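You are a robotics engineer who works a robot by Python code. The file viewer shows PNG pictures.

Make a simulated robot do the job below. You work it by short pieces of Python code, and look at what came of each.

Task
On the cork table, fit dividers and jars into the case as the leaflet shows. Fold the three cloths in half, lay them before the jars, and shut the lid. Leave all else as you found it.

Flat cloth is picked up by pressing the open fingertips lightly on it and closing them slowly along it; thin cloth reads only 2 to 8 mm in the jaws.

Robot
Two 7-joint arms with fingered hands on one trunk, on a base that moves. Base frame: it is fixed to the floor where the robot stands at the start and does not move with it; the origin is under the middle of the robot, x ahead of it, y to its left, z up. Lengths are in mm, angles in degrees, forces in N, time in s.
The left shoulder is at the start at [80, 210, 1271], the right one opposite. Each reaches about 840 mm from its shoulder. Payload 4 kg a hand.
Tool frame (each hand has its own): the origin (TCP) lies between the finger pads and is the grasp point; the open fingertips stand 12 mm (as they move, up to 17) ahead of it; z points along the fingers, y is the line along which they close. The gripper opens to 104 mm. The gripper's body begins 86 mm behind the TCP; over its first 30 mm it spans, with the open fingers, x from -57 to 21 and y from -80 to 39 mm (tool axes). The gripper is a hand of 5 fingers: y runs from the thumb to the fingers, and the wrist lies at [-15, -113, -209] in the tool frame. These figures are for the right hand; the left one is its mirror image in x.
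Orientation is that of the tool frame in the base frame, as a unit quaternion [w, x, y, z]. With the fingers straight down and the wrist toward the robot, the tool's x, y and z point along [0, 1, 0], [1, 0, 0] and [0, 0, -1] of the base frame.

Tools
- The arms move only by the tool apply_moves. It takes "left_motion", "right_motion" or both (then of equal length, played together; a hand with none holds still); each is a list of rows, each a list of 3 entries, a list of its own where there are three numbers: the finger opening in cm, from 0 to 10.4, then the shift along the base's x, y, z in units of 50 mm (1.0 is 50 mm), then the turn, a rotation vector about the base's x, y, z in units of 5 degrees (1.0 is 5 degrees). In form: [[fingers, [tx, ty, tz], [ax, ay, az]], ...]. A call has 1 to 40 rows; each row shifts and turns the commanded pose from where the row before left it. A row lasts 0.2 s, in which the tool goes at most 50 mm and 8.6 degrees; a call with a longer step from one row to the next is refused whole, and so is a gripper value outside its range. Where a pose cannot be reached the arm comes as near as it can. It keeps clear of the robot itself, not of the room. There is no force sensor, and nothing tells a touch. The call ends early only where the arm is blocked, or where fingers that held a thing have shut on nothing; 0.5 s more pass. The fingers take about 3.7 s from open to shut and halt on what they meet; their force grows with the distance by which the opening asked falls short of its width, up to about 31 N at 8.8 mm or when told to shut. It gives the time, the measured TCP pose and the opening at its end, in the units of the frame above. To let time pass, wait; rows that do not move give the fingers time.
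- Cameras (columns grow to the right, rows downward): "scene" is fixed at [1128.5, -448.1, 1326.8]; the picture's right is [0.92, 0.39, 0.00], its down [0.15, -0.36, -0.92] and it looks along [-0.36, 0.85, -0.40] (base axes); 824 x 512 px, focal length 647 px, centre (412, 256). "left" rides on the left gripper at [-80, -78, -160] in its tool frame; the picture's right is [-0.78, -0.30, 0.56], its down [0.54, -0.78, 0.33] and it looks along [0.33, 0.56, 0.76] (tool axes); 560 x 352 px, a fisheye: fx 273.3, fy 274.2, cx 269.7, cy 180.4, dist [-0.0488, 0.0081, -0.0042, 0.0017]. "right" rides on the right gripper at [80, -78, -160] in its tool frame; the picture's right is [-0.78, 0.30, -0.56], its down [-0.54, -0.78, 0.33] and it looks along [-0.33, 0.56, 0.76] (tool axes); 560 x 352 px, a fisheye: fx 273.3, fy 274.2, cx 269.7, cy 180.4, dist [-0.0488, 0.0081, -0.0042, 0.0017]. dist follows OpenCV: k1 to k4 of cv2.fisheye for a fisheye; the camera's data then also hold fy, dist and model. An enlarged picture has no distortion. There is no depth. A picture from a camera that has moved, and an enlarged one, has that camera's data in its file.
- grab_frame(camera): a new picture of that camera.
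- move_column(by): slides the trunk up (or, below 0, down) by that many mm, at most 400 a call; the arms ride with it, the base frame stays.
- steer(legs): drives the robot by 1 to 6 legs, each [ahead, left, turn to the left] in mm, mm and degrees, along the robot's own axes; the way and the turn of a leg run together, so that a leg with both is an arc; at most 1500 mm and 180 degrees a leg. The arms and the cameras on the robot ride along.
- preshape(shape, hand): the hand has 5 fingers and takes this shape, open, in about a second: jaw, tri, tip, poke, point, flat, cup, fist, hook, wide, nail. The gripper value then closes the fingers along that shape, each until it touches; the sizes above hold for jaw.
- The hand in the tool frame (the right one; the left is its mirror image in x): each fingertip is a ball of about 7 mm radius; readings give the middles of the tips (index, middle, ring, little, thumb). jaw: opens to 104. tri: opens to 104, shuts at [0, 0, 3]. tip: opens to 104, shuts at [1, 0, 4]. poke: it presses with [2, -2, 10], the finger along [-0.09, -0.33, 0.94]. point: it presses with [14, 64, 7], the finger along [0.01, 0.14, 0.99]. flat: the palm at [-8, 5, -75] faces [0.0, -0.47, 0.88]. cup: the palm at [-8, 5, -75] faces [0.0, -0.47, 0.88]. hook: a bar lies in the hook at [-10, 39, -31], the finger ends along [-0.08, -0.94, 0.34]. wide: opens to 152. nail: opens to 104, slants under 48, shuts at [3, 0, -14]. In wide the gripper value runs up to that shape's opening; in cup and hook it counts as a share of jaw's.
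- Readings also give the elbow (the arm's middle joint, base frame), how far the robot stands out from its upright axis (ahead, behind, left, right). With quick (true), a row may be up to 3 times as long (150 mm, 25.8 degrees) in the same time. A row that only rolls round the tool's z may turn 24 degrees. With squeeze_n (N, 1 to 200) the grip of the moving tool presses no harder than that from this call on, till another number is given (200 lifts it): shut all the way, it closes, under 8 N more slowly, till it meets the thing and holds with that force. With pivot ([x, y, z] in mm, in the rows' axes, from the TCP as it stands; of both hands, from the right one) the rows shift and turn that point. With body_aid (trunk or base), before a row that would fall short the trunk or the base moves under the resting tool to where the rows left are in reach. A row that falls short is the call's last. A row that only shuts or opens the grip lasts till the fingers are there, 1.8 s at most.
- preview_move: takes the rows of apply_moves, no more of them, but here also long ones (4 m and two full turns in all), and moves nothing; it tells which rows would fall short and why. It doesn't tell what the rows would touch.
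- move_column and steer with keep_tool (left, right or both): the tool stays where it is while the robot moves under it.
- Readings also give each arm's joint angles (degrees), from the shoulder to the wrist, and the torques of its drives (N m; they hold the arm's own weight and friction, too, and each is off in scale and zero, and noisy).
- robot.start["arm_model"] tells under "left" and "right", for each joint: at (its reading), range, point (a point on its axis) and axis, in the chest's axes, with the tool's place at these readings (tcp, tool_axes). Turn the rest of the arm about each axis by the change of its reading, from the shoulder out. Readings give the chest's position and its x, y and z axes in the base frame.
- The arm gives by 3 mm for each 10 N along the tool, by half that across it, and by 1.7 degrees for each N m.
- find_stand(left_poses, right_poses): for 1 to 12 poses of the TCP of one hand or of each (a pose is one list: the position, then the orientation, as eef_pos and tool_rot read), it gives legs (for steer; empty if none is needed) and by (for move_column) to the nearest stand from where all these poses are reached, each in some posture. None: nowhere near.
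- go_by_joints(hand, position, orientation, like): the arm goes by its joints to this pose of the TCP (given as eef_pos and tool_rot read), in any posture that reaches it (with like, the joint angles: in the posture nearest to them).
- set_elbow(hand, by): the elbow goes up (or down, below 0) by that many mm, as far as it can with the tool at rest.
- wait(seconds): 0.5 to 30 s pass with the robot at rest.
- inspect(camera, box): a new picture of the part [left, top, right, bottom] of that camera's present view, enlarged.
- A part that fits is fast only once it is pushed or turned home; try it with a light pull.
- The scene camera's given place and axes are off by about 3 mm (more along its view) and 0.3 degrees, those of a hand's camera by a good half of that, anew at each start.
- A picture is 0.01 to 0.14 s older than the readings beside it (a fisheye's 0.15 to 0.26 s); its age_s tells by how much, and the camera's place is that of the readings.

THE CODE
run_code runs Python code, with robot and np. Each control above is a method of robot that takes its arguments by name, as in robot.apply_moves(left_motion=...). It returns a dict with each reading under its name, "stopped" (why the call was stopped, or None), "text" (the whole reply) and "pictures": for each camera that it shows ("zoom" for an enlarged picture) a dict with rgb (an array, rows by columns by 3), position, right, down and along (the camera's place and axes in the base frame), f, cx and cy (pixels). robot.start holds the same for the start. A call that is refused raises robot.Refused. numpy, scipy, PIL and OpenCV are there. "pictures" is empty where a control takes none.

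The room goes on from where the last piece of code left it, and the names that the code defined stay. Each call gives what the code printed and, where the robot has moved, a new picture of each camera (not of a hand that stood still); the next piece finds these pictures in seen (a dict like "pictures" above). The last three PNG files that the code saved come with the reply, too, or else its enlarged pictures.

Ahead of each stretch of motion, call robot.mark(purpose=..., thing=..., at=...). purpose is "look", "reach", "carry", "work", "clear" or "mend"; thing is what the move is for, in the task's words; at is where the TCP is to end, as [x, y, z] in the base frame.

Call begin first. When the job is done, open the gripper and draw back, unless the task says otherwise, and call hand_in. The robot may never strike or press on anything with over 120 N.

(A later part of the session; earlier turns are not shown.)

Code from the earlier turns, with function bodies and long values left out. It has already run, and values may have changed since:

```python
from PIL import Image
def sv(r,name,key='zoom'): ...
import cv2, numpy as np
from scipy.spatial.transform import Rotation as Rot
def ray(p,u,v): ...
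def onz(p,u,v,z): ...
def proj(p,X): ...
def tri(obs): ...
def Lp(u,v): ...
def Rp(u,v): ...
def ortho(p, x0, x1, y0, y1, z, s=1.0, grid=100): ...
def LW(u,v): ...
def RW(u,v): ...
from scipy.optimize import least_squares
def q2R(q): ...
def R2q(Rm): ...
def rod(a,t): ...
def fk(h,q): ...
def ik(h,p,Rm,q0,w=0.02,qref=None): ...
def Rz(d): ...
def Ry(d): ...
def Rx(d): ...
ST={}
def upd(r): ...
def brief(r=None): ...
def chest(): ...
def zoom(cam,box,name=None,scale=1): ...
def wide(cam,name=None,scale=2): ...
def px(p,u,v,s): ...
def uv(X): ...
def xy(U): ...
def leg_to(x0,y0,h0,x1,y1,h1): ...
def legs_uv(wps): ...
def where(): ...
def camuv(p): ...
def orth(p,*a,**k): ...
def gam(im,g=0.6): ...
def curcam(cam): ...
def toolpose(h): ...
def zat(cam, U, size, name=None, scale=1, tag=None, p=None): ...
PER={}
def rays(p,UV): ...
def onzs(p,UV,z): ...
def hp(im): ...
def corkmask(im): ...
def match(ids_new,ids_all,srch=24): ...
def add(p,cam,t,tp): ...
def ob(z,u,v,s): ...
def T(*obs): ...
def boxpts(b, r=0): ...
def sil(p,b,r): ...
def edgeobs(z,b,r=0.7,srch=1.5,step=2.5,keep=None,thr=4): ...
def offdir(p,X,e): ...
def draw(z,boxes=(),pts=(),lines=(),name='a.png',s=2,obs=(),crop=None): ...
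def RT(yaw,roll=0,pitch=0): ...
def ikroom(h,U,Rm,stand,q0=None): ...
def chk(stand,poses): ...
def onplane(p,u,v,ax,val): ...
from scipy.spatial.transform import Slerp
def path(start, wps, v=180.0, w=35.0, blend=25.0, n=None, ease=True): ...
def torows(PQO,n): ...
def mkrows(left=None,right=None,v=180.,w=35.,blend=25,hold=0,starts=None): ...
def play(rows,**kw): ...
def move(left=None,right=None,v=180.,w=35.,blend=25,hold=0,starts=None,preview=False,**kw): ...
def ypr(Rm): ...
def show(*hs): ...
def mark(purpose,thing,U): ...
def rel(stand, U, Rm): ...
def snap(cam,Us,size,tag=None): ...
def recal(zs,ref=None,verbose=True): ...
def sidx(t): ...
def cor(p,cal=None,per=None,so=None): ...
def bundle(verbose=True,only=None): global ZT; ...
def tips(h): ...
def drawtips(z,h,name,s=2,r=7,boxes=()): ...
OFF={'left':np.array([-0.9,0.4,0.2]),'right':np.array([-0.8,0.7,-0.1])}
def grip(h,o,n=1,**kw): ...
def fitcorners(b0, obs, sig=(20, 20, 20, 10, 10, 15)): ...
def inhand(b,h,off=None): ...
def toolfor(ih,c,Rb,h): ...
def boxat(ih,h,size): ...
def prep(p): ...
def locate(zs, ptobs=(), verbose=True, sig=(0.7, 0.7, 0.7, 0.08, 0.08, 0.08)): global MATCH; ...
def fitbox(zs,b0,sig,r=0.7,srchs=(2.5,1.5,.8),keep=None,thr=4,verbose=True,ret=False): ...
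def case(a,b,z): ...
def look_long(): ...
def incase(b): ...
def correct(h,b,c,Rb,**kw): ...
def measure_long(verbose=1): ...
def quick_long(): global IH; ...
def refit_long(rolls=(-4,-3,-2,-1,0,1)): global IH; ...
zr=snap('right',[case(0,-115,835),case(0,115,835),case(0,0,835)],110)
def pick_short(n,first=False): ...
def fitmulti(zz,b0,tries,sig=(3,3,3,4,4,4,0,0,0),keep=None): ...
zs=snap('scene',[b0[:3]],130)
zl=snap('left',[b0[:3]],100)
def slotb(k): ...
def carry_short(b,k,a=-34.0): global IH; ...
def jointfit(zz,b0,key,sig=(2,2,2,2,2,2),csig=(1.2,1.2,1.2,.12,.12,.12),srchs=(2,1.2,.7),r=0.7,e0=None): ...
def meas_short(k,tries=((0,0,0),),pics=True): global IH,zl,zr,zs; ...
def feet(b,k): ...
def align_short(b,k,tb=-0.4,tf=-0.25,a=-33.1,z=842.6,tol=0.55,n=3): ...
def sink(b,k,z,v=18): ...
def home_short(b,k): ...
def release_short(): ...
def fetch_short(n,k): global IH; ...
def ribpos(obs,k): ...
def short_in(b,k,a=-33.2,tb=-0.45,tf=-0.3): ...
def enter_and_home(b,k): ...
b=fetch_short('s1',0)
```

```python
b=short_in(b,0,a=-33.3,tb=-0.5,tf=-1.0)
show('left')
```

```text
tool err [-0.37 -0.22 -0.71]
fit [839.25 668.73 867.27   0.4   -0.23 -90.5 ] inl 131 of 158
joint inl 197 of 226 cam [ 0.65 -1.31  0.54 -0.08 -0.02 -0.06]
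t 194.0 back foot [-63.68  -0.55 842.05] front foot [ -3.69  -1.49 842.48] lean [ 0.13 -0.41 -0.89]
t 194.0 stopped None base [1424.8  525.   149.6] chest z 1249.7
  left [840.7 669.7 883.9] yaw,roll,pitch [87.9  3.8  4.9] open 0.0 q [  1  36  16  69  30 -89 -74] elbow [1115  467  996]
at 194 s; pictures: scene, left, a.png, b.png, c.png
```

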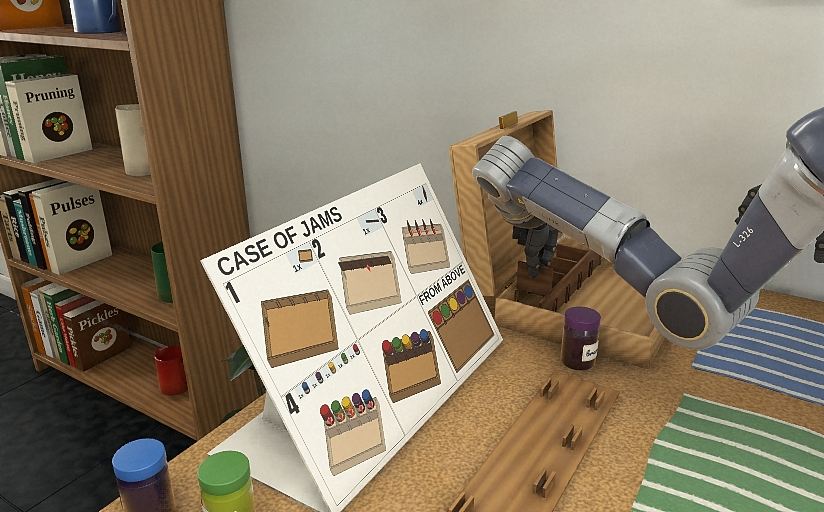

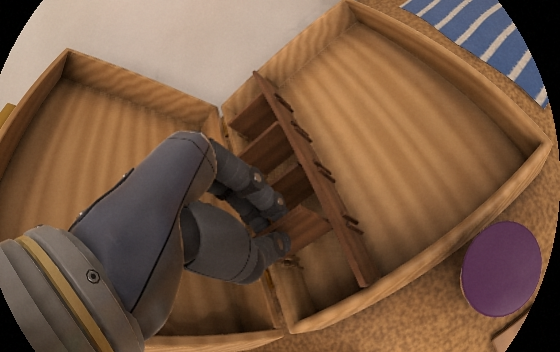

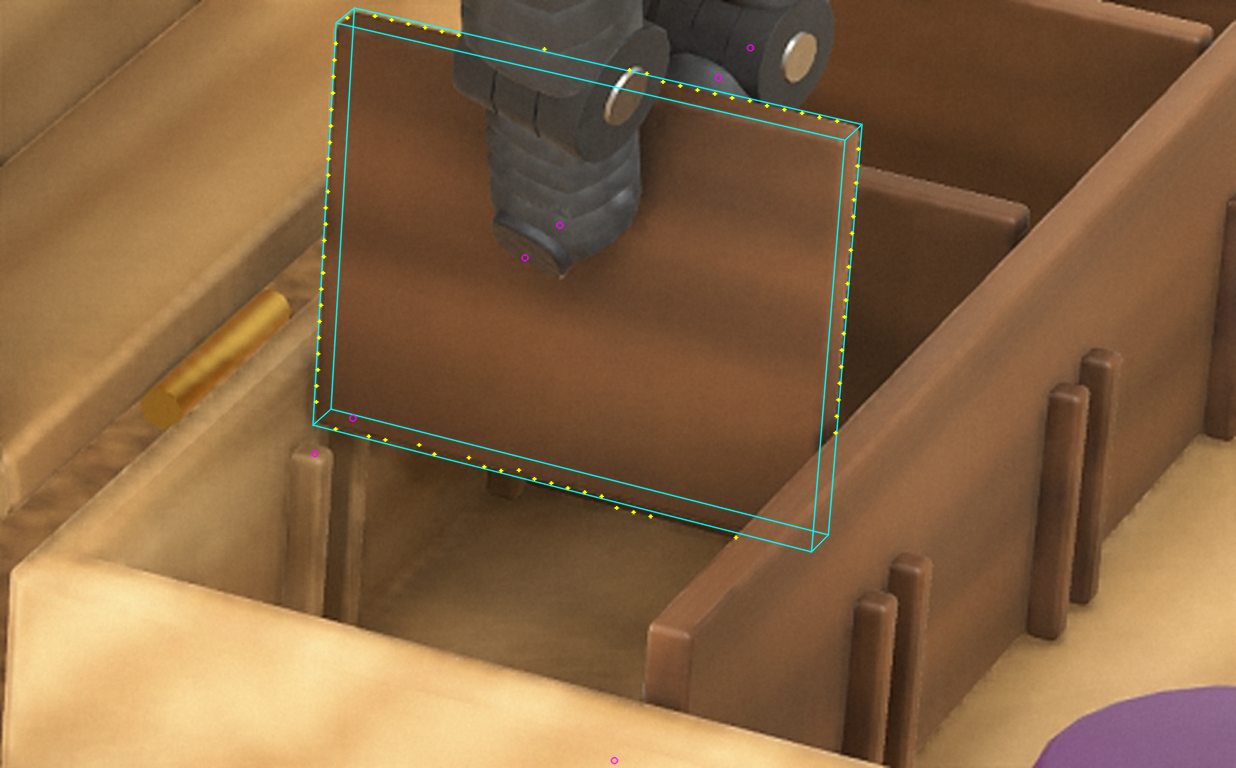

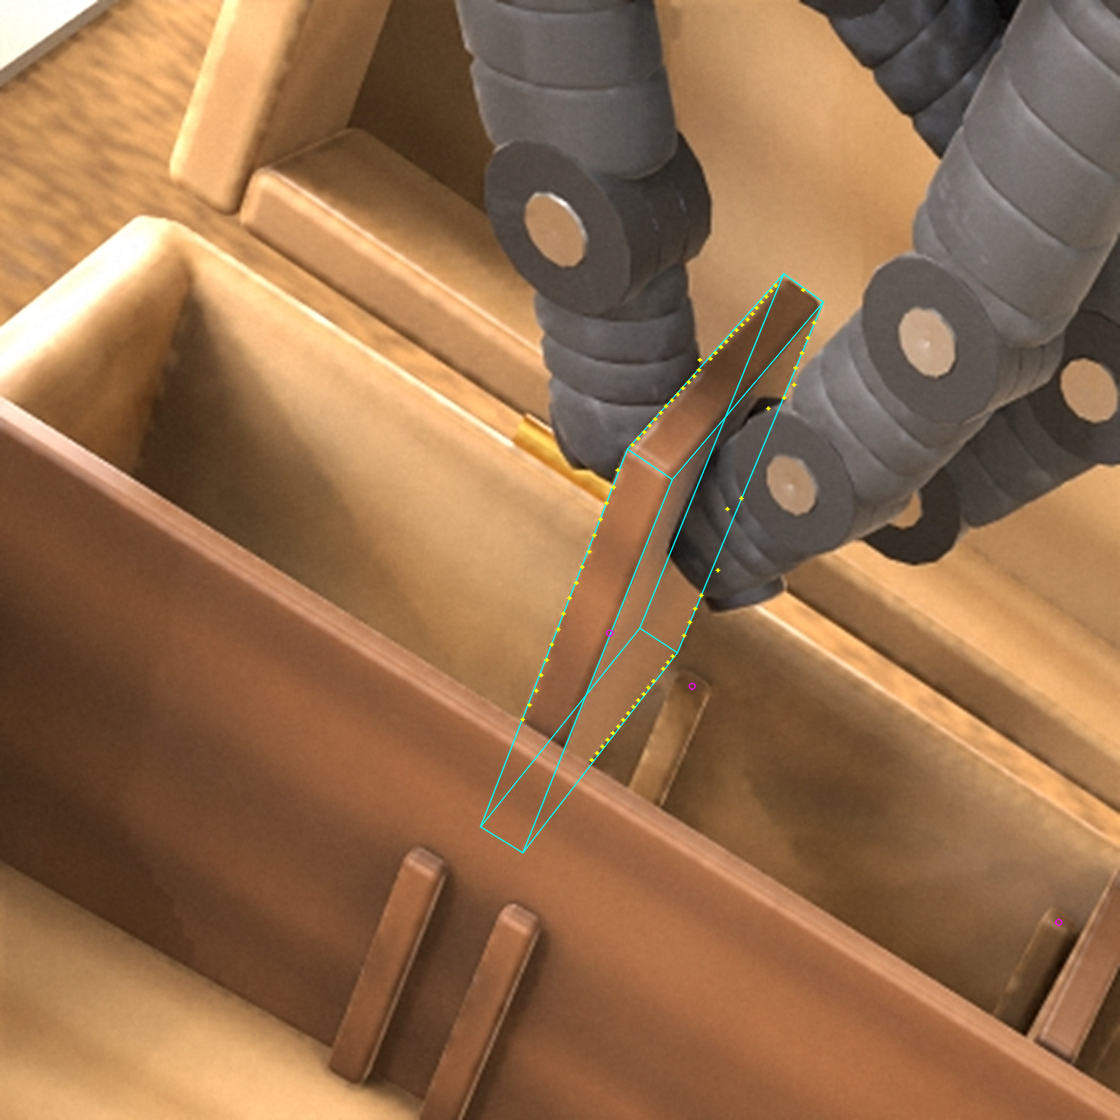

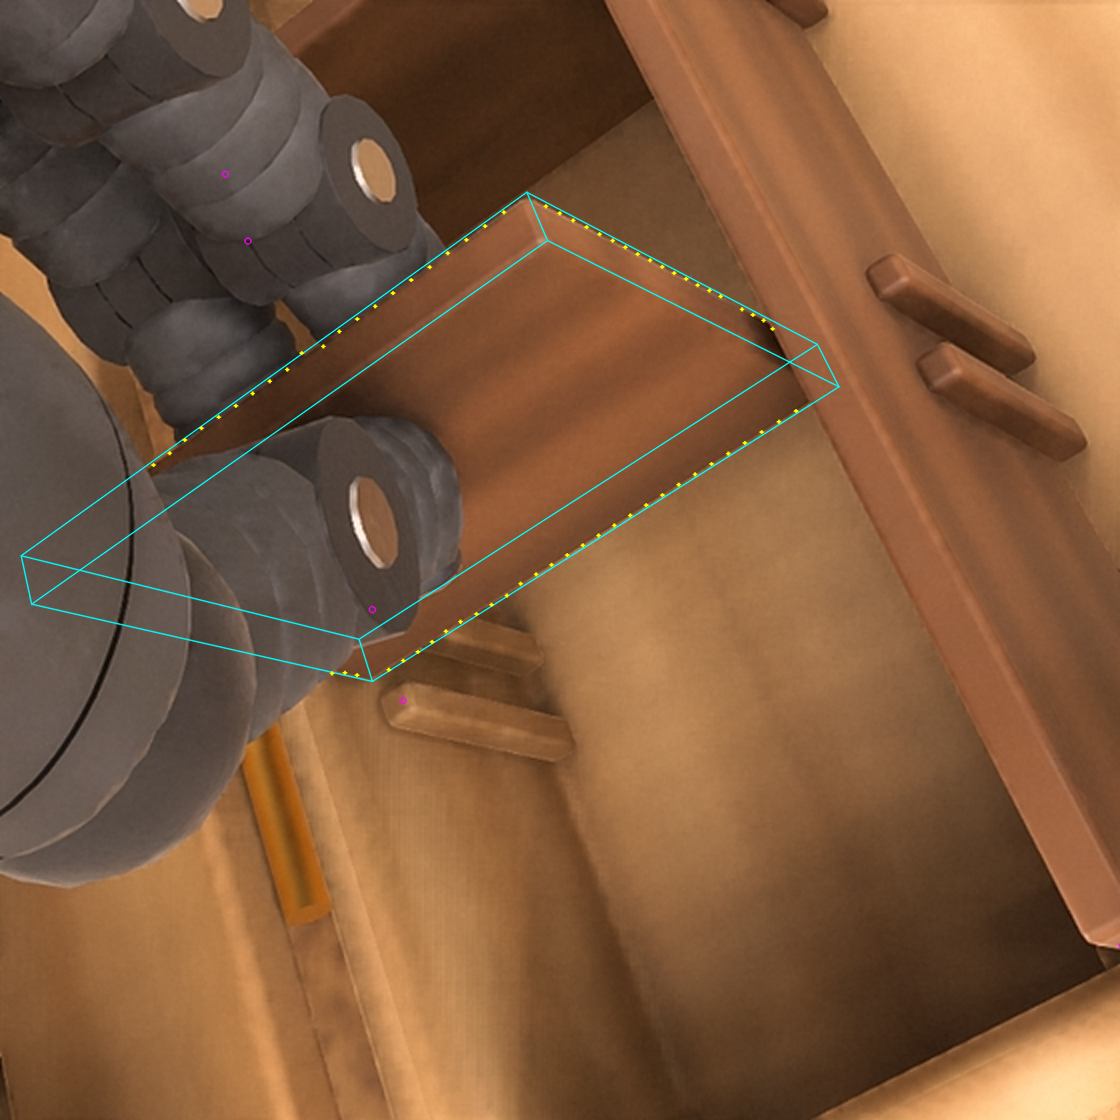

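```python
b,ok=enter_and_home(b,0)
print(ok); show('left')
z1=zat('scene',case(-33,slotb(0)+40,845),260,'a.png',1.5)
z2=zat('right',case(-33,slotb(0)+30,845),200,'b.png',1.5)
z3=zat('left',case(-33,slotb(0),845),160,'c.png',1.5)
```

```text
fit [839.21 669.02 860.03   0.67   0.07 -90.17] inl 108 of 132
joint inl 162 of 198 cam [ 0.3  -0.72 -0.23 -0.04 -0.1   0.02]
t 195.3 back foot [-63.77  -0.25 834.87] front foot [ -3.77  -0.94 835.2 ] lean [ 0.42 -0.32 -0.66]
tool short by [-0.17  0.38  1.74]
fit [838.85 670.22 833.3    2.01   1.64 -90.52] inl 50 of 86
joint inl 99 of 134 cam [ 0.34  0.22 -1.74  0.05  0.02  0.01]
t 197.2 back foot [-62.69   0.7  808.14] front foot [ -2.7   -0.47 808.48] lean [ 0.77 -0.34 -1.11]
True
t 197.2 stopped None base [1424.8  525.   149.6] chest z 1249.8
  left [840.5 670.2 849.7] yaw,roll,pitch [88.   3.9  5. ] open 0.0 q [  1  34  16  64  31 -84 -77] elbow [1122  463  991]
at 197 s; pictures: scene, left, a.png, b.png, c.png
```

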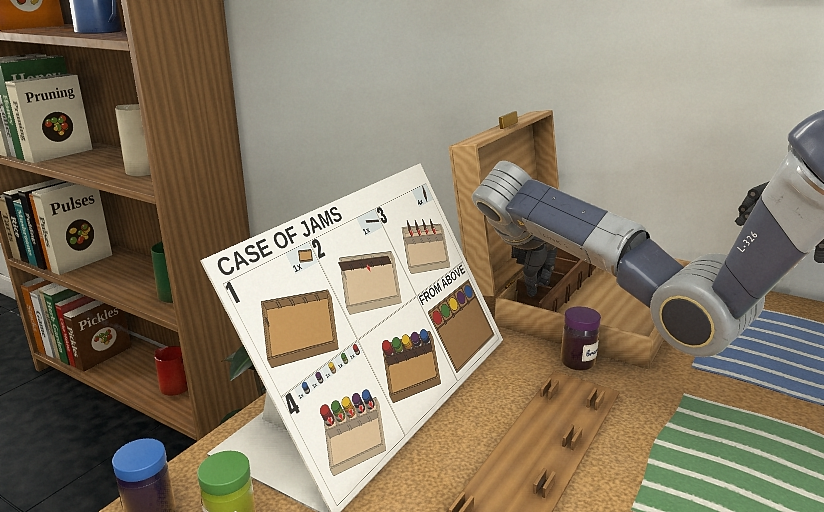

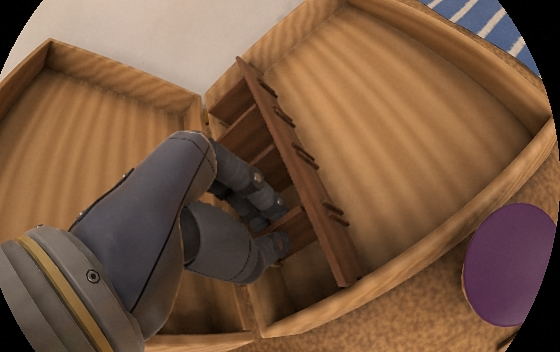

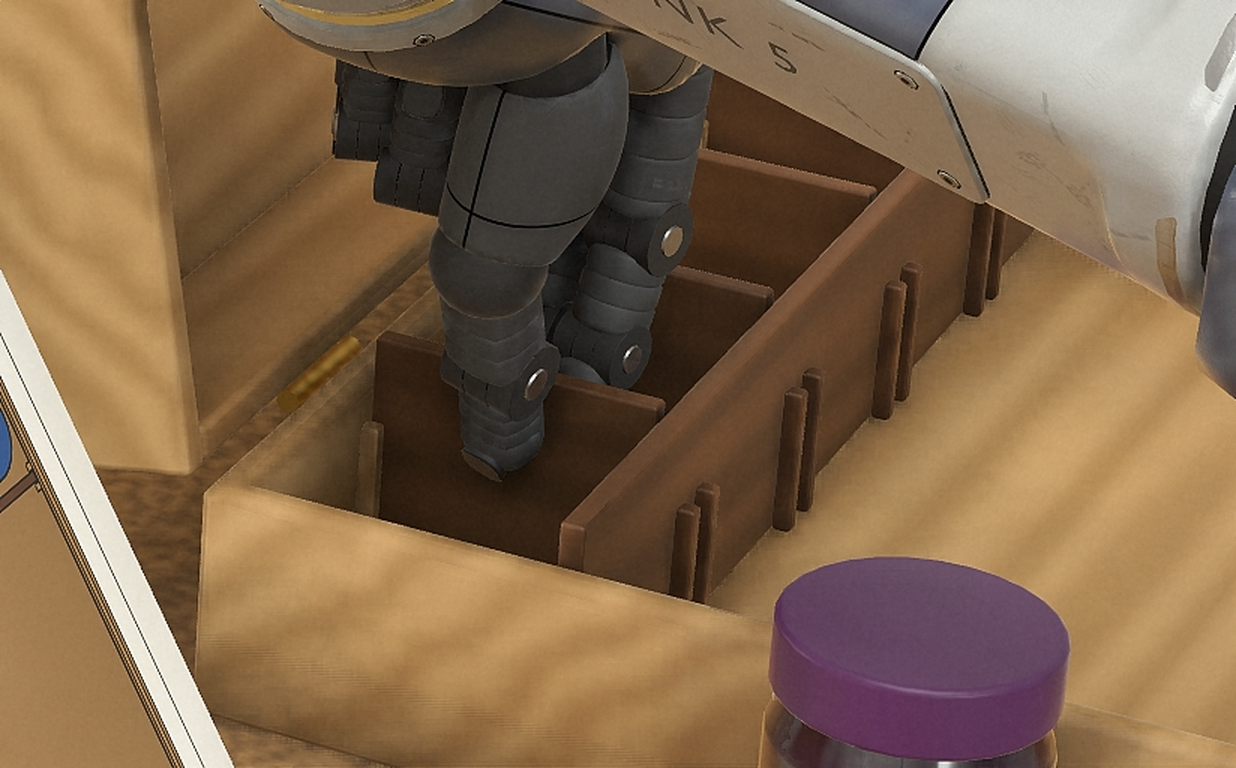

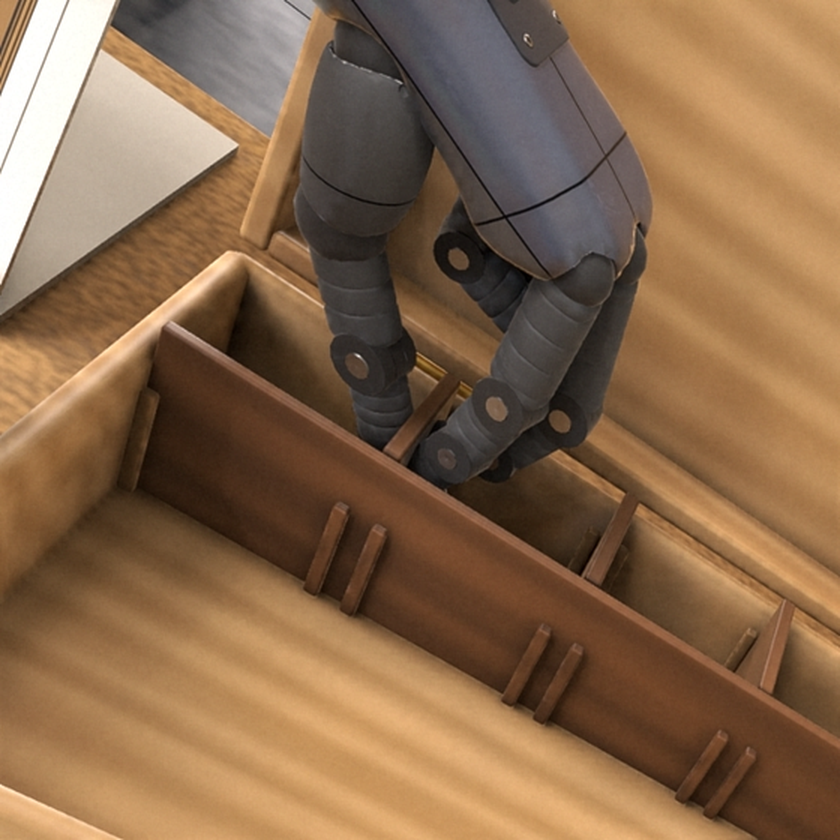

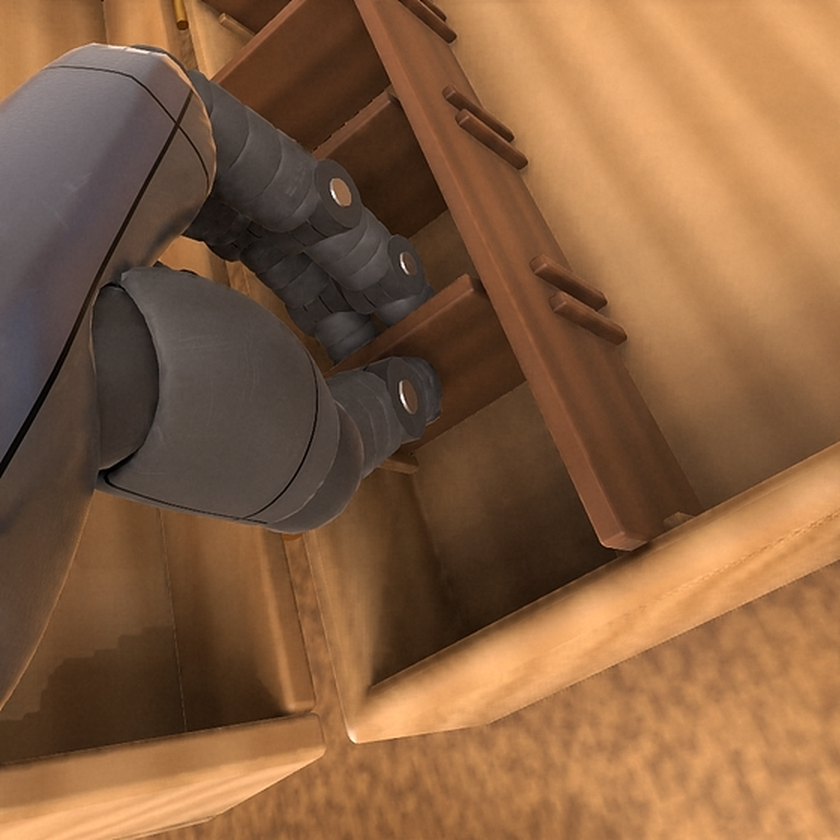

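```python
z=zoom('scene',[280,320,450,490],'a.png',1.6)
z=zoom('scene',[370,255,510,410],'b.png',1.6)
z=zoom('scene',[545,290,625,380],'c.png',1.2)
```

```text
at 197 s; pictures: a.png, b.png, c.png
```

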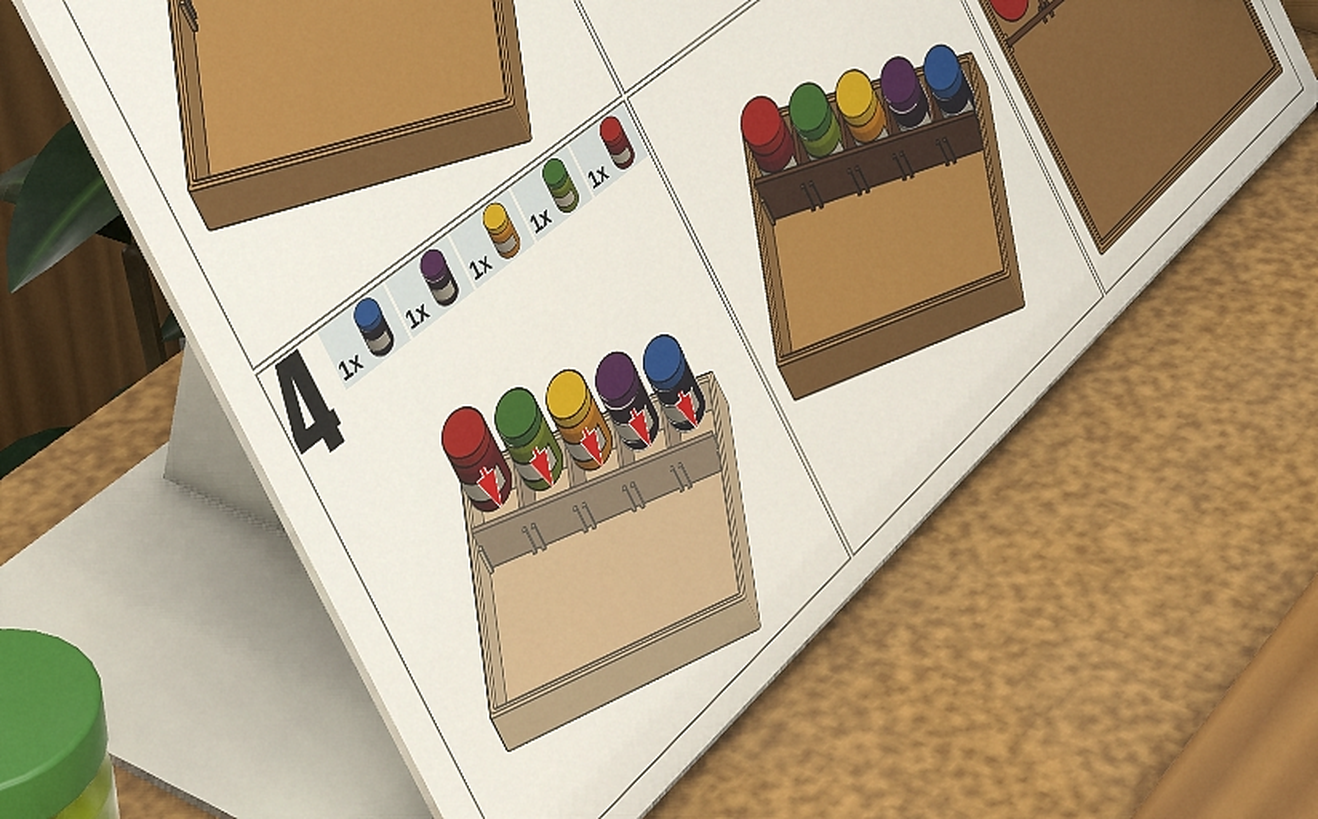

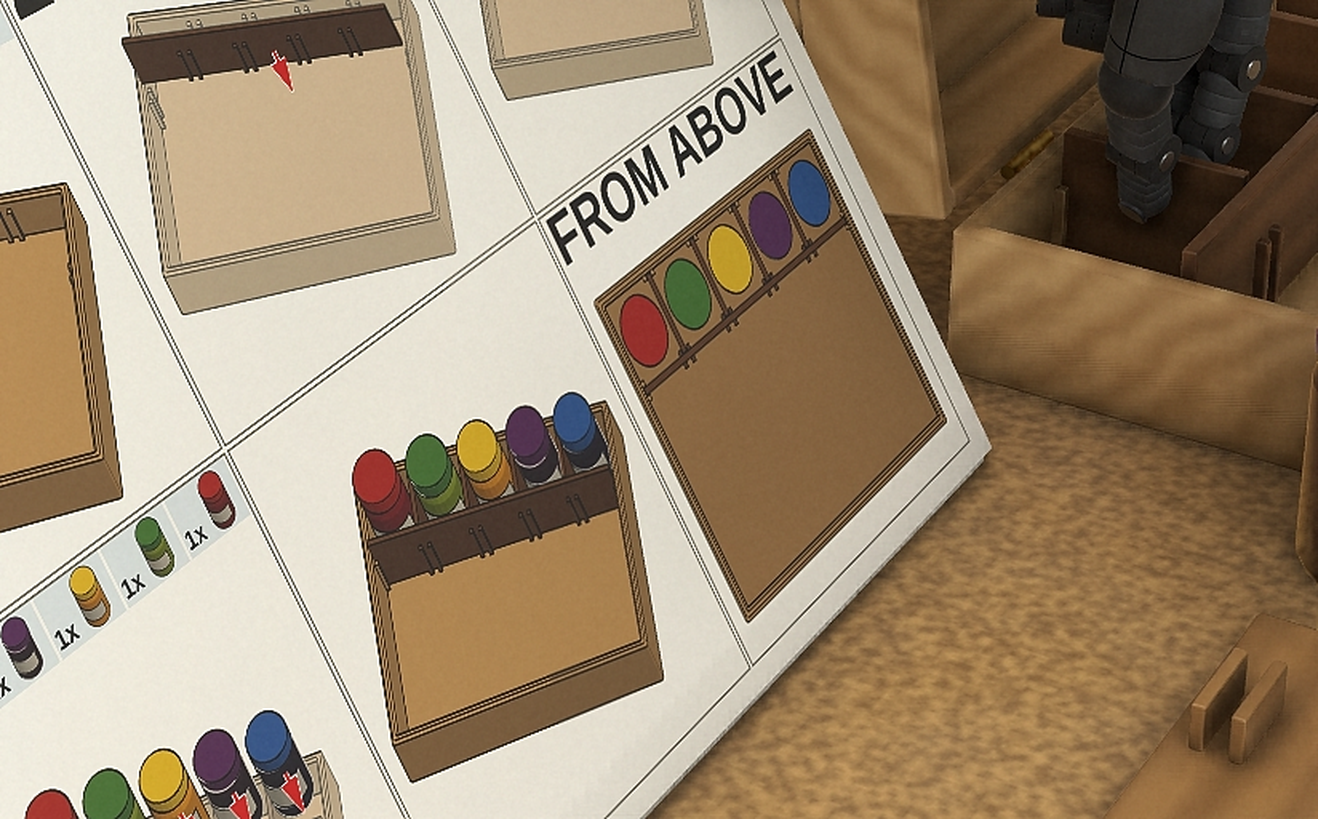

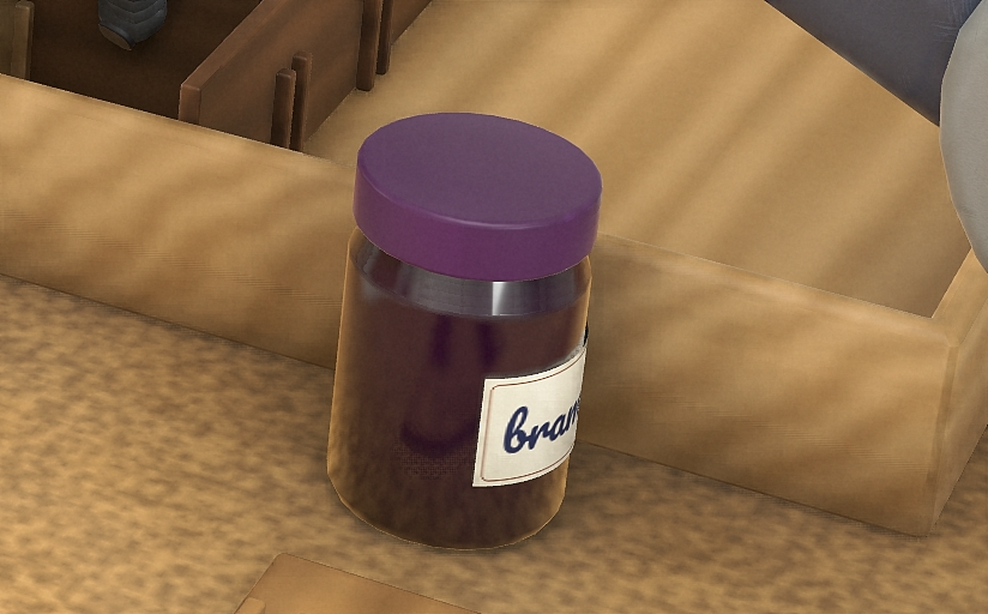

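```python
for j in robot.start['arm_model']['left']['joints'] if 'joints' in robot.start['arm_model']['left'] else []: print(j)
S1=(*where(),ST['chest position'][2])
JAR=dict(blue=(669,45),green=(756,78),yellow=(905,24),red=(1034,1),purple=(955,575))
CELL=dict(red=-121.6,green=-60.8,yellow=0,purple=60.8,blue=121.6)
P=[]
for n,yaws in (('purple',(130,150,170)),('red',(190,210)),('yellow',(190,210)),('green',(185,200))):
    for y in yaws: P.append((n+str(y),'left',[*JAR[n],877],RT(y)))
for n,yaws in (('purple',(140,155,170)),('red',(170,180)),('yellow',(150,165,180)),('green',(160,180))):
    for y in yaws: P.append(('c'+n[:3]+str(y),'left',case(-33.3,CELL[n],885),RT(y)))
P.append(('cblue','left',case(-33.3,121.6,885),RT(180,-12)))
P.append(('cblue75','left',case(-33.3,121.6,885),RT(75,5)))
chk(S1,P)
```

```text
stand (np.float64(1424.782676627138), np.float64(524.9866420997853), np.float64(149.60000000000002), 1249.8)
  purple130left   [  5   1   4 112  17 -80 -26] err 0.0 0.0 elbow [1266  380  950] wrist [1016  478 1086]
  purple150left   [  0  -2   0 115   0 -76   0] err 0.0 0.0 elbow [1278  370  951] wrist [1046  505 1086]
  purple170left   [ -4  -1  -5 114 -17 -80  27] err 0.0 0.0 elbow [1271  370  951] wrist [1064  540 1086]
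  red190   left   [ 84  29  30  82  21 -95 -68] err 0.0 0.0 elbow [1168  286  979] wrist [1148    6 1086]
  red210   left   [ 76  23  34  90  15 -85 -49] err 0.0 0.0 elbow [1172  320  968] wrist [1140   45 1086]
  yellow190left   [ 72  34  23  74  17 -83 -53] err 0.0 0.0 elbow [1135  290  991] wrist [1019   29 1086]
  yellow210left   [ 65  29  27  81   6 -75 -32] err 0.0 0.0 elbow [1139  319  980] wrist [1011   68 1086]
  green185 left   [ 63  46  15  53  13 -69 -42] err 0.0 0.0 elbow [1079  282 1028] wrist [ 870   73 1086]
  green200 left   [ 58  43  16  58   3 -65 -24] err 0.0 0.0 elbow [1082  302 1017] wrist [ 868  103 1086]
  cpur140  left   [-14  44  -4  56  -2 -63   8] err 0.0 0.0 elbow [1112  521 1022] wrist [ 916  737 1094]
  cpur155  left   [-18  45  -3  54 -14 -66  28] err 0.0 0.0 elbow [1119  533 1025] wrist [ 935  760 1094]
  cpur170  left   [-21  48  -4  50 -23 -71  47] err 0.0 0.0 elbow [1120  548 1035] wrist [ 948  787 1094]
  cred170  left   [ -6  24   1  88 -16 -77  24] err 0.0 0.0 elbow [1171  446  967] wrist [ 949  605 1094]
  cred180  left   [ -9  25   2  85 -23 -81  36] err 0.0 0.0 elbow [1169  455  970] wrist [ 953  624 1094]
  cyel150  left   [-12  36  -2  69  -8 -69  15] err 0.0 0.0 elbow [1132  492  996] wrist [ 930  691 1094]
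  cyel165  left   [-16  37  -2  67 -19 -73  33] err 0.0 0.0 elbow [1136  505 1000] wrist [ 945  717 1094]
  cyel180  left   [-19  41  -2  62 -27 -79  51] err 0.0 0.0 elbow [1134  521 1010] wrist [ 953  746 1094]
  cgre160  left   [ -9  29  -1  79 -12 -74  20] err 0.0 0.0 elbow [1152  467  979] wrist [ 941  647 1094]
  cgre180  left   [-15  32   0  75 -25 -80  43] err 0.0 0.0 elbow [1151  486  986] wrist [ 953  685 1094]
  cblue    left   [-24  54  -3  37 -25 -63  67] err 0.0 0.0 elbow [1116  574 1060] wrist [ 952  824 1087]
  cblue75  left   [-12  73  16   4  21 -59 -80] err 3.8 1.2 elbow [1047  577 1144] wrist [ 819  767 1095]
at 197 s; pictures: none, as the robot has not moved
```

```python
am=robot.start['arm_model']['left']
print(am.keys() if isinstance(am,dict) else am)
try: print([ (j['range']) for j in am['joints']])
except Exception as e: print(am)
HUE=dict(red=(0,9),green=(55,17),yellow=(24,5),purple=(145,17),blue=(107,12))
def capmask(z,n):
    hsv=cv2.cvtColor(cv2.GaussianBlur(z['rgb'],(0,0),1.0),cv2.COLOR_RGB2HSV).astype(float)
    h0,dh=HUE[n]; d=np.abs((hsv[...,0]-h0+90)%180-90)
    smin=dict(red=140,green=70,yellow=160,purple=60,blue=90)[n]
    return (d<dh)&(hsv[...,1]>smin)&(hsv[...,2]>35)
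JD=dict(rc=25.,hc=12.,rb=25.,H=80.)
TH=np.linspace(0,2*np.pi,96,endpoint=False)
def jaxis(j): 
    n=np.array([np.tan(np.radians(j[3])),np.tan(np.radians(j[4])),1.]); return n/np.linalg.norm(n)
def circ(j,r,dz):
    n=jaxis(j); a=np.cross([0,1,0],n); a/=np.linalg.norm(a); b=np.cross(n,a)
    return j[:3]+n*dz+r*(np.outer(np.cos(TH),a)+np.outer(np.sin(TH),b))
def hull(p,X):
    q=proj(p,X); i=cv2.convexHull(q.astype(np.float32),returnPoints=False)[:,0]; q=q[i]
    e=np.roll(q,-1,0)-q; N=np.c_[e[:,1],-e[:,0]]; N/=np.maximum(np.linalg.norm(N,axis=1),1e-9)[:,None]
    if ((q-q.mean(0))*N).sum()<0: N=-N
    return q,N
def cappts(j,D): return np.r_[circ(j,D['rc']-1,0),circ(j,D['rc'],-1),circ(j,D['rc'],-D['hc']+.7),circ(j,D['rc']-.7,-D['hc'])]
def bodypts(j,D): return np.r_[circ(j,D['rb'],-D['hc']-8),circ(j,D['rb'],-D['H']+3),circ(j,D['rb']-3,-D['H'])]
def hdist(q,N,x): return ((x[:,None,:]-q[None])*N[None]).sum(2).max(1)
def outline(q,N,step):
    e=np.roll(q,-1,0)-q; L=np.linalg.norm(e,axis=1); s=np.r_[0,np.cumsum(L)]; t=np.arange(0,s[-1],step); i=np.searchsorted(s,t,'right')-1
    return q[i]+e[i]*((t-s[i])/np.maximum(L[i],1e-9))[:,None],N[i]
from scipy.ndimage import map_coordinates,gaussian_filter1d
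def edges(z,P,N,sr,mask=None):
    if 'lab' not in z: z['lab']=cv2.cvtColor(z['rgb'],cv2.COLOR_RGB2LAB).astype(np.float32)
    t=np.arange(-sr,sr+.01,.5); H,W=z['rgb'].shape[:2]; out=[]
    for p,n in zip(P,N):
        if not(3<p[0]<W-4 and 3<p[1]<H-4): continue
        tt=np.array([-n[1],n[0]]); X=p+t[:,None,None]*n+np.arange(-2,3)[None,:,None]*tt
        v=np.stack([map_coordinates(z['lab'][...,c],[X[...,1],X[...,0]],order=1,mode='nearest').mean(1) for c in range(3)],1)*[.6,1.3,1.3]
        g=np.linalg.norm(gaussian_filter1d(v,2,axis=0,order=1),axis=1)
        if mask is not None:
            Xi=p+(t[:,None]-4)*n; mi=map_coordinates(mask.astype(np.float32),[Xi[:,1],Xi[:,0]],order=1,mode='constant')
            Xo=p+(t[:,None]+5)*n; mo=map_coordinates(mask.astype(np.float32),[Xo[:,1],Xo[:,0]],order=1,mode='constant')
            g=g*(mi>.5)*(1-.6*mo)
        k=g.argmax()
        if 0<k<len(t)-1 and g[k]>0.6: out.append(p+t[k]*n)
    return np.array(out).reshape(-1,2)
def fitjar(zs,n,j0,sig=(5,5,2,2,2),free=(),body=True,srs=(5,2.5,1.2,.8),verbose=True):
    # j = cap top centre (3), lean of the axis toward +u, +v (deg)
    j0=np.array(j0,float); j=j0.copy(); D=dict(JD); C=[cor(z) for z in zs]; M=[capmask(z,n) for z in zs]
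    for sr in srs:
        O=[]
        for z,p,m in zip(zs,C,M):
            mm=np.linalg.norm(j[:3]-p['position'])/p['f']
            q,N=hull(p,cappts(j,D)); P,Nn=outline(q,N,2.5/mm); O.append((p,mm,cappts,edges(z,P,Nn,sr/mm,m),z['id']))
            if body:
                qb,Nb=hull(p,bodypts(j,D)); P,Nn=outline(qb,Nb,3/mm); k=hdist(q,N,P)*mm>1.5
                top=proj(p,j[:3]-jaxis(j)*(D['hc']+8))[0]; bot=proj(p,j[:3]-jaxis(j)*D['H'])[0]; k&=(P-top)@(bot-top)>0
                O.append((p,mm,bodypts,edges(z,P[k],Nn[k],min(sr,3)/mm),z['id']))
        sc=.2 if sr<1.5 else .6
        def res(x):
            DD=dict(D); DD.update(zip(free,x[5:]))
            return np.concatenate([hdist(*hull(p,fn(x[:5],DD)),X)*mm for p,mm,fn,X,_ in O if len(X)])
        def f(x):
            e=res(x)/sc; return np.r_[np.sign(e)*np.sqrt(np.log1p(e*e))*.6,(x[:5]-j0)/np.maximum(sig,1e-3),(x[5:]-[JD[k] for k in free])/3]
        s=least_squares(f,np.r_[j,[D[k] for k in free]],diff_step=None,x_scale=1.); j=s.x[:5]; D.update(zip(free,s.x[5:]))
    e=res(s.x)
    if verbose: print('jar',n,j.round(2),'foot',(j[:3]-jaxis(j)*D['H']).round(1),{k:round(D[k],2) for k in free},'inl',int((abs(e)<.25).sum()),'of',len(e))
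    return j,D,O
def drawjar(z,j,D=None,O=(),name='a.png',s=1.5,pts=(),lines=()):
    D=D or JD; im=draw(z,pts=pts,lines=lines,name=None,s=s); p=cor(z)
    I=lambda q: np.round(((q+.5)*s-.5)*16).astype(np.int32)
    for fn in (cappts,bodypts): cv2.polylines(im,[I(hull(p,fn(j,D))[0])],True,(0,255,255),1,cv2.LINE_AA,4)
    for o in O:
        if o[4]==z['id']:
            for x in o[3]: cv2.circle(im,tuple(int(a) for a in I(x)),24,(255,255,0),-1,cv2.LINE_AA,4)
    if name: Image.fromarray(im).save(name)
    return im
zs=snap('scene',[[955,575,845]],170); zl=snap('left',[[955,575,870]],90); zr=snap('right',[[955,575,850]],130)
print(len(zs),len(zl),len(zr))
for z,nm in zip(zs+zl+zr,'abc'): drawjar(z,np.array([955,575,881,0,0.]),name=nm+'.png')
```

```text
dict_keys(['at', 'range', 'point', 'axis', 'slides', 'tcp', 'tool_axes'])
{'at': [-95.57, -66.58, 146.29, 126.29, 80.68, -115.23, 20.73], 'range': [[-107.0, 107.0], [-66.0, 124.0], [-147.0, 147.0], [2.0, 147.0], [-164.0, 164.0], [-115.0, 115.0], [-172.0, 172.0]], 'point': [[77.7, 207.5, 70.6], [77.8, 207.6, 0.6], [85.9, 289.9, -35.0], [93.1, 476.4, -133.3], [124.7, 427.6, -54.4], [209.8, 362.3, 119.2], [252.1, 362.3, 63.4]], 'axis': [[-0.0017, -0.0019, 1.0], [-0.9953, 0.0971, -0.0015], [-0.0898, -0.914, 0.3956], [0.8074, -0.2993, -0.5085], [-0.4169, 0.3204, -0.8506], [-0.2812, -0.9354, -0.2145], [-0.6042, -0.0011, 0.7969]], 'slides': [False, False, False, False, False, False, False], 'tcp': [323.9, 347.5, -89.7], 'tool_axes': [[-0.0009, 1.0, 0.0006], [1.0, 0.0009, 0.003], [0.003, 0.0006, -1.0]]}
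1 1 1
at 197 s; pictures: a.png, b.png, c.png
```

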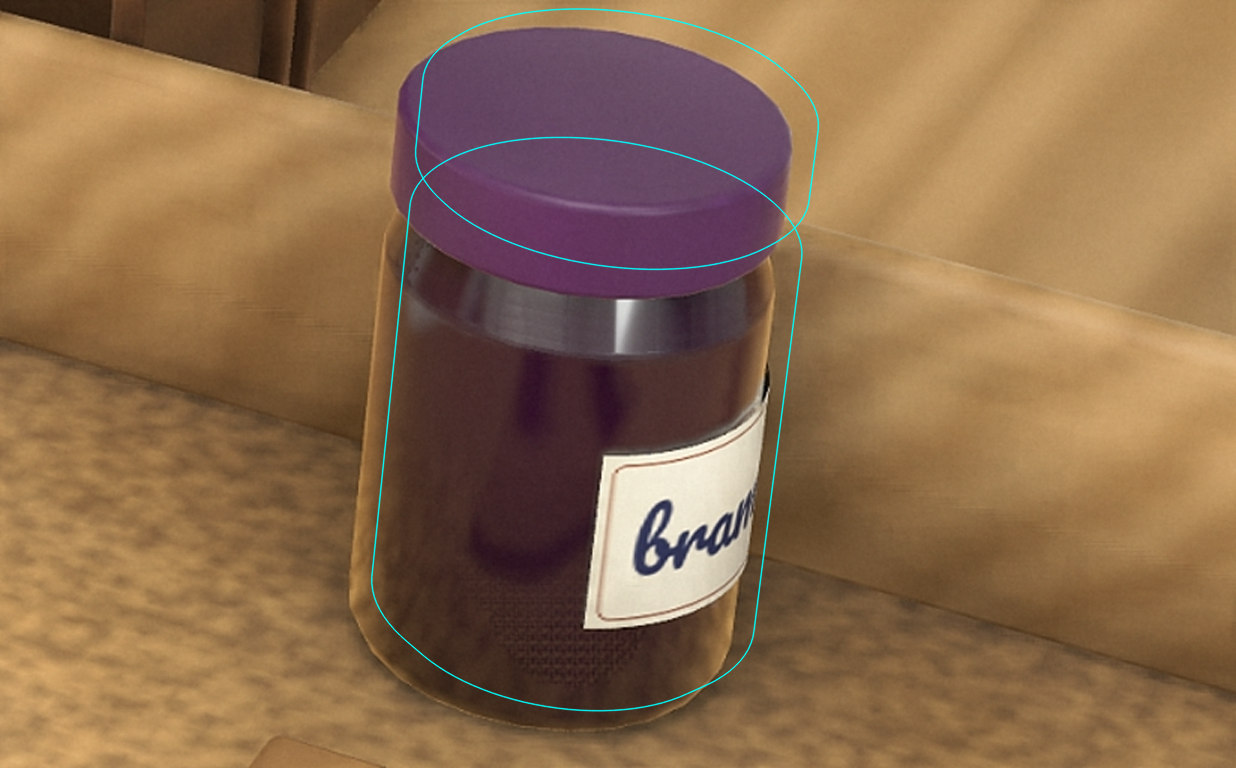

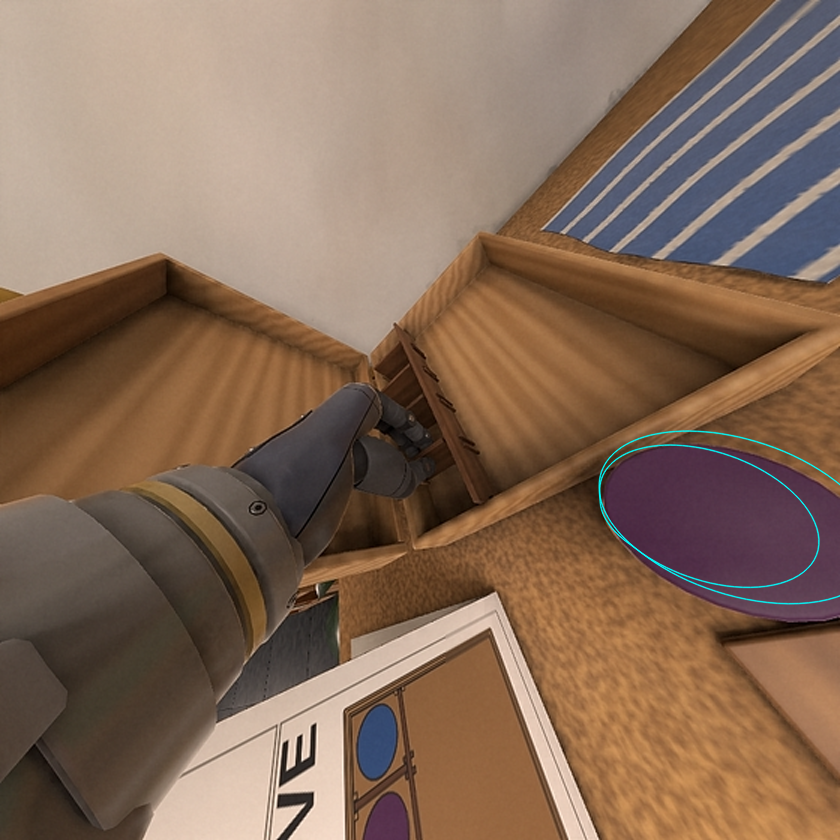

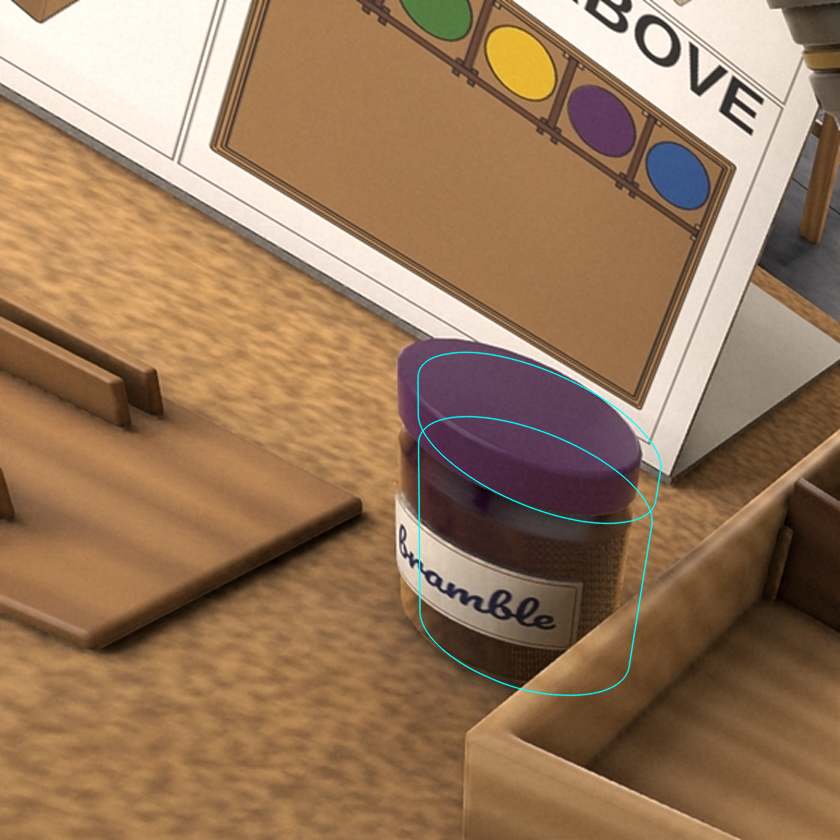

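```python
PER[('right',ST['clock'])]=PER[('right',114.2)].copy()
j,D,O=fitjar(zs+zr,'purple',[954,567,881,0,0],sig=(5,5,2,.01,.01),free=('rc','hc','rb','H'))
for z,nm in zip(zs+zr,'abc'): drawjar(z,j,D,O,name=nm+'.png')
```

```text
jar purple [953.75 569.2  880.79   0.     0.  ] foot [953.8 569.2 800.8] {'rc': np.float64(24.4), 'hc': np.float64(14.17), 'rb': np.float64(24.65), 'H': np.float64(79.96)} inl 197 of 245
at 197 s; pictures: a.png, b.png
```

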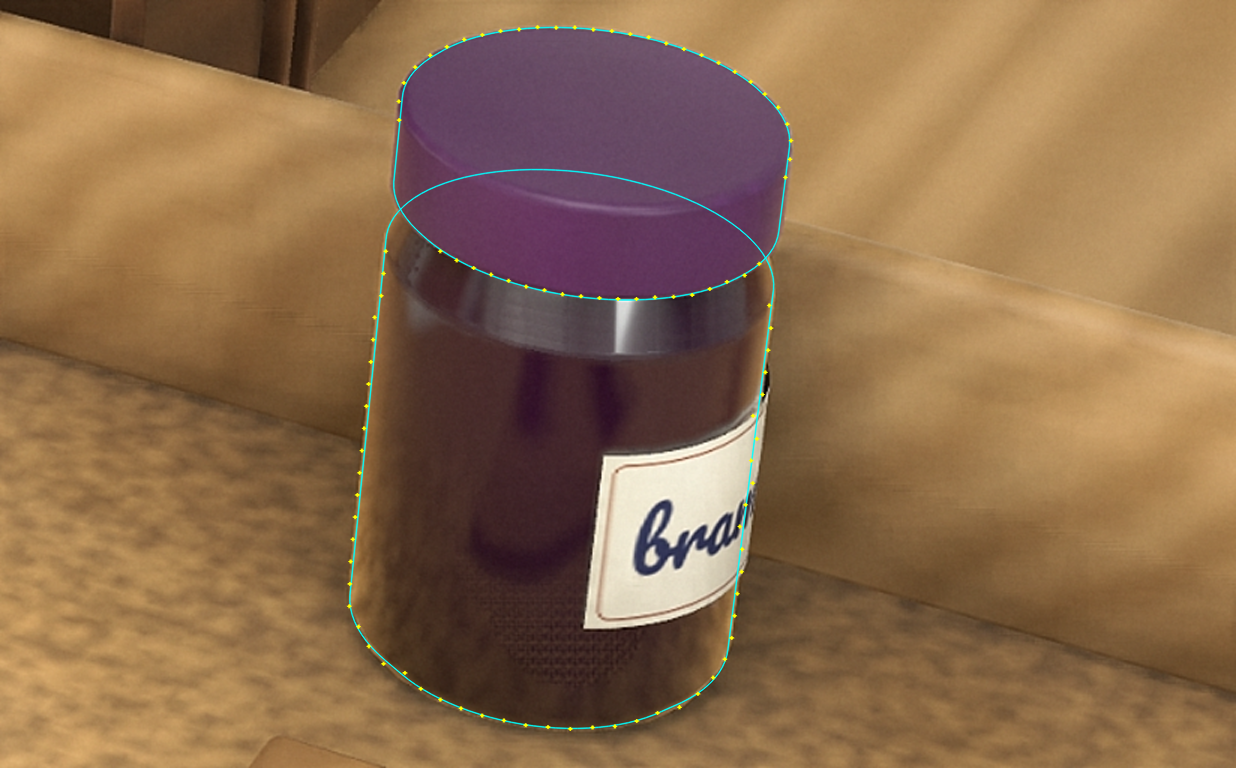

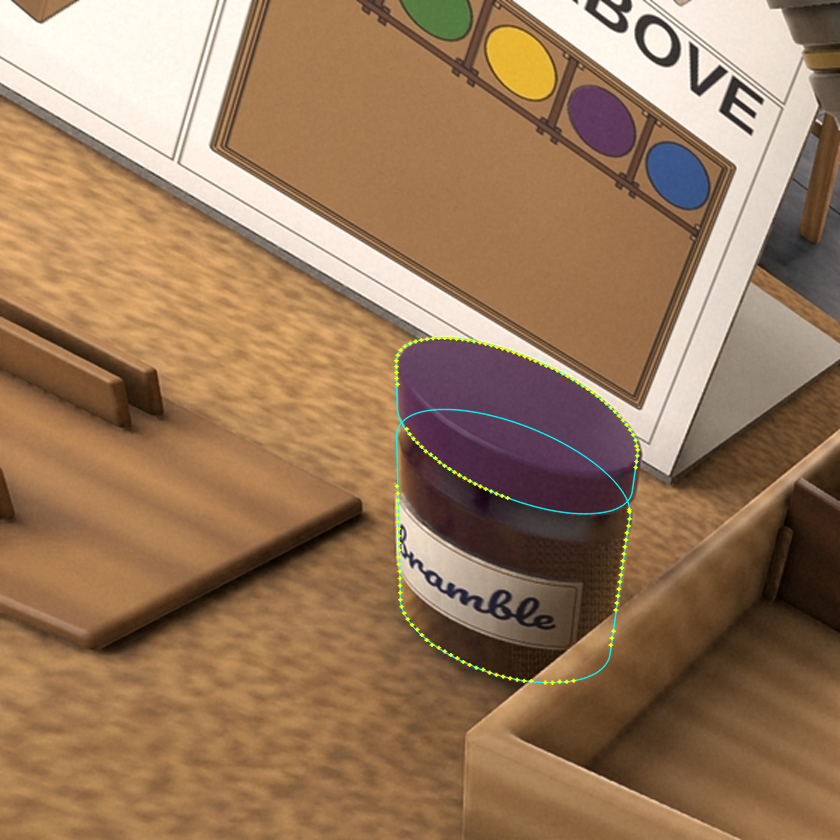

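```python
JD.update(rc=24.5,hc=14.1,rb=24.75,H=80.)
JP={'purple':j.copy()}
def slerp(A,B,t): return Slerp([0,1],Rot.from_matrix([A,B]))(t).as_matrix()
def okpath(**kw):
    rows=mkrows(**kw)[0]; r=robot.preview_move(**{k:x[:40] for k,x in rows.items()})
    if 'every row' not in r['text']: print(r['text']); return False
    return True
release_short()
g=np.r_[JP['purple'][:2],876.6]-OFF['left']; Rg=RT(160)
p,Rm=toolpose('left')
wp=[(p+[0,0,22],None,None,70),(p+[14,-8,66],None,30),(np.r_[(p[:2]+g[:2])/2+[6,0],938],slerp(Rm,Rg,.55),52),(g+[0,0,44],Rg,68),(g+[0,0,20],None,68,100),(g,None,None,55)]
mark('reach','purple jar',g)
if okpath(left=wp,v=190,w=42):
    move(left=wp,v=190,w=42,hold=2); print(toolpose('left')[0]-g); show('left'); print(ST['left_fingertips'])
    PER[('right',ST['clock'])]=PER[('right',114.2)].copy()
    zs=snap('scene',[g+[0,0,-15]],200); zl=snap('left',[g],110); zr=snap('right',[g+[0,0,-15]],140)
    for z,nm in zip(zs+zr+zl,'abc'): drawjar(z,JP['purple'],name=nm+'.png',pts=tips('left')+OFF['left'])
```

```text
[0.04 0.22 0.1 ]
t 203.1 stopped None base [1424.8  525.   149.6] chest z 1249.7
  left [954.7 569.  876.5] yaw,roll,pitch [159.7   0.3  -0.2] open 65.3 q [-17  -2  13 115  -9 -77  14] elbow [1277  362  951]
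[[-8.7, 40.7, 4.0], [9.4, 40.6, 3.7], [25.3, -7.2, -56.1], [36.5, -8.6, -61.8], [0.4, -41.1, 1.8]]
at 203 s; pictures: scene, left, a.png, b.png, c.png
```

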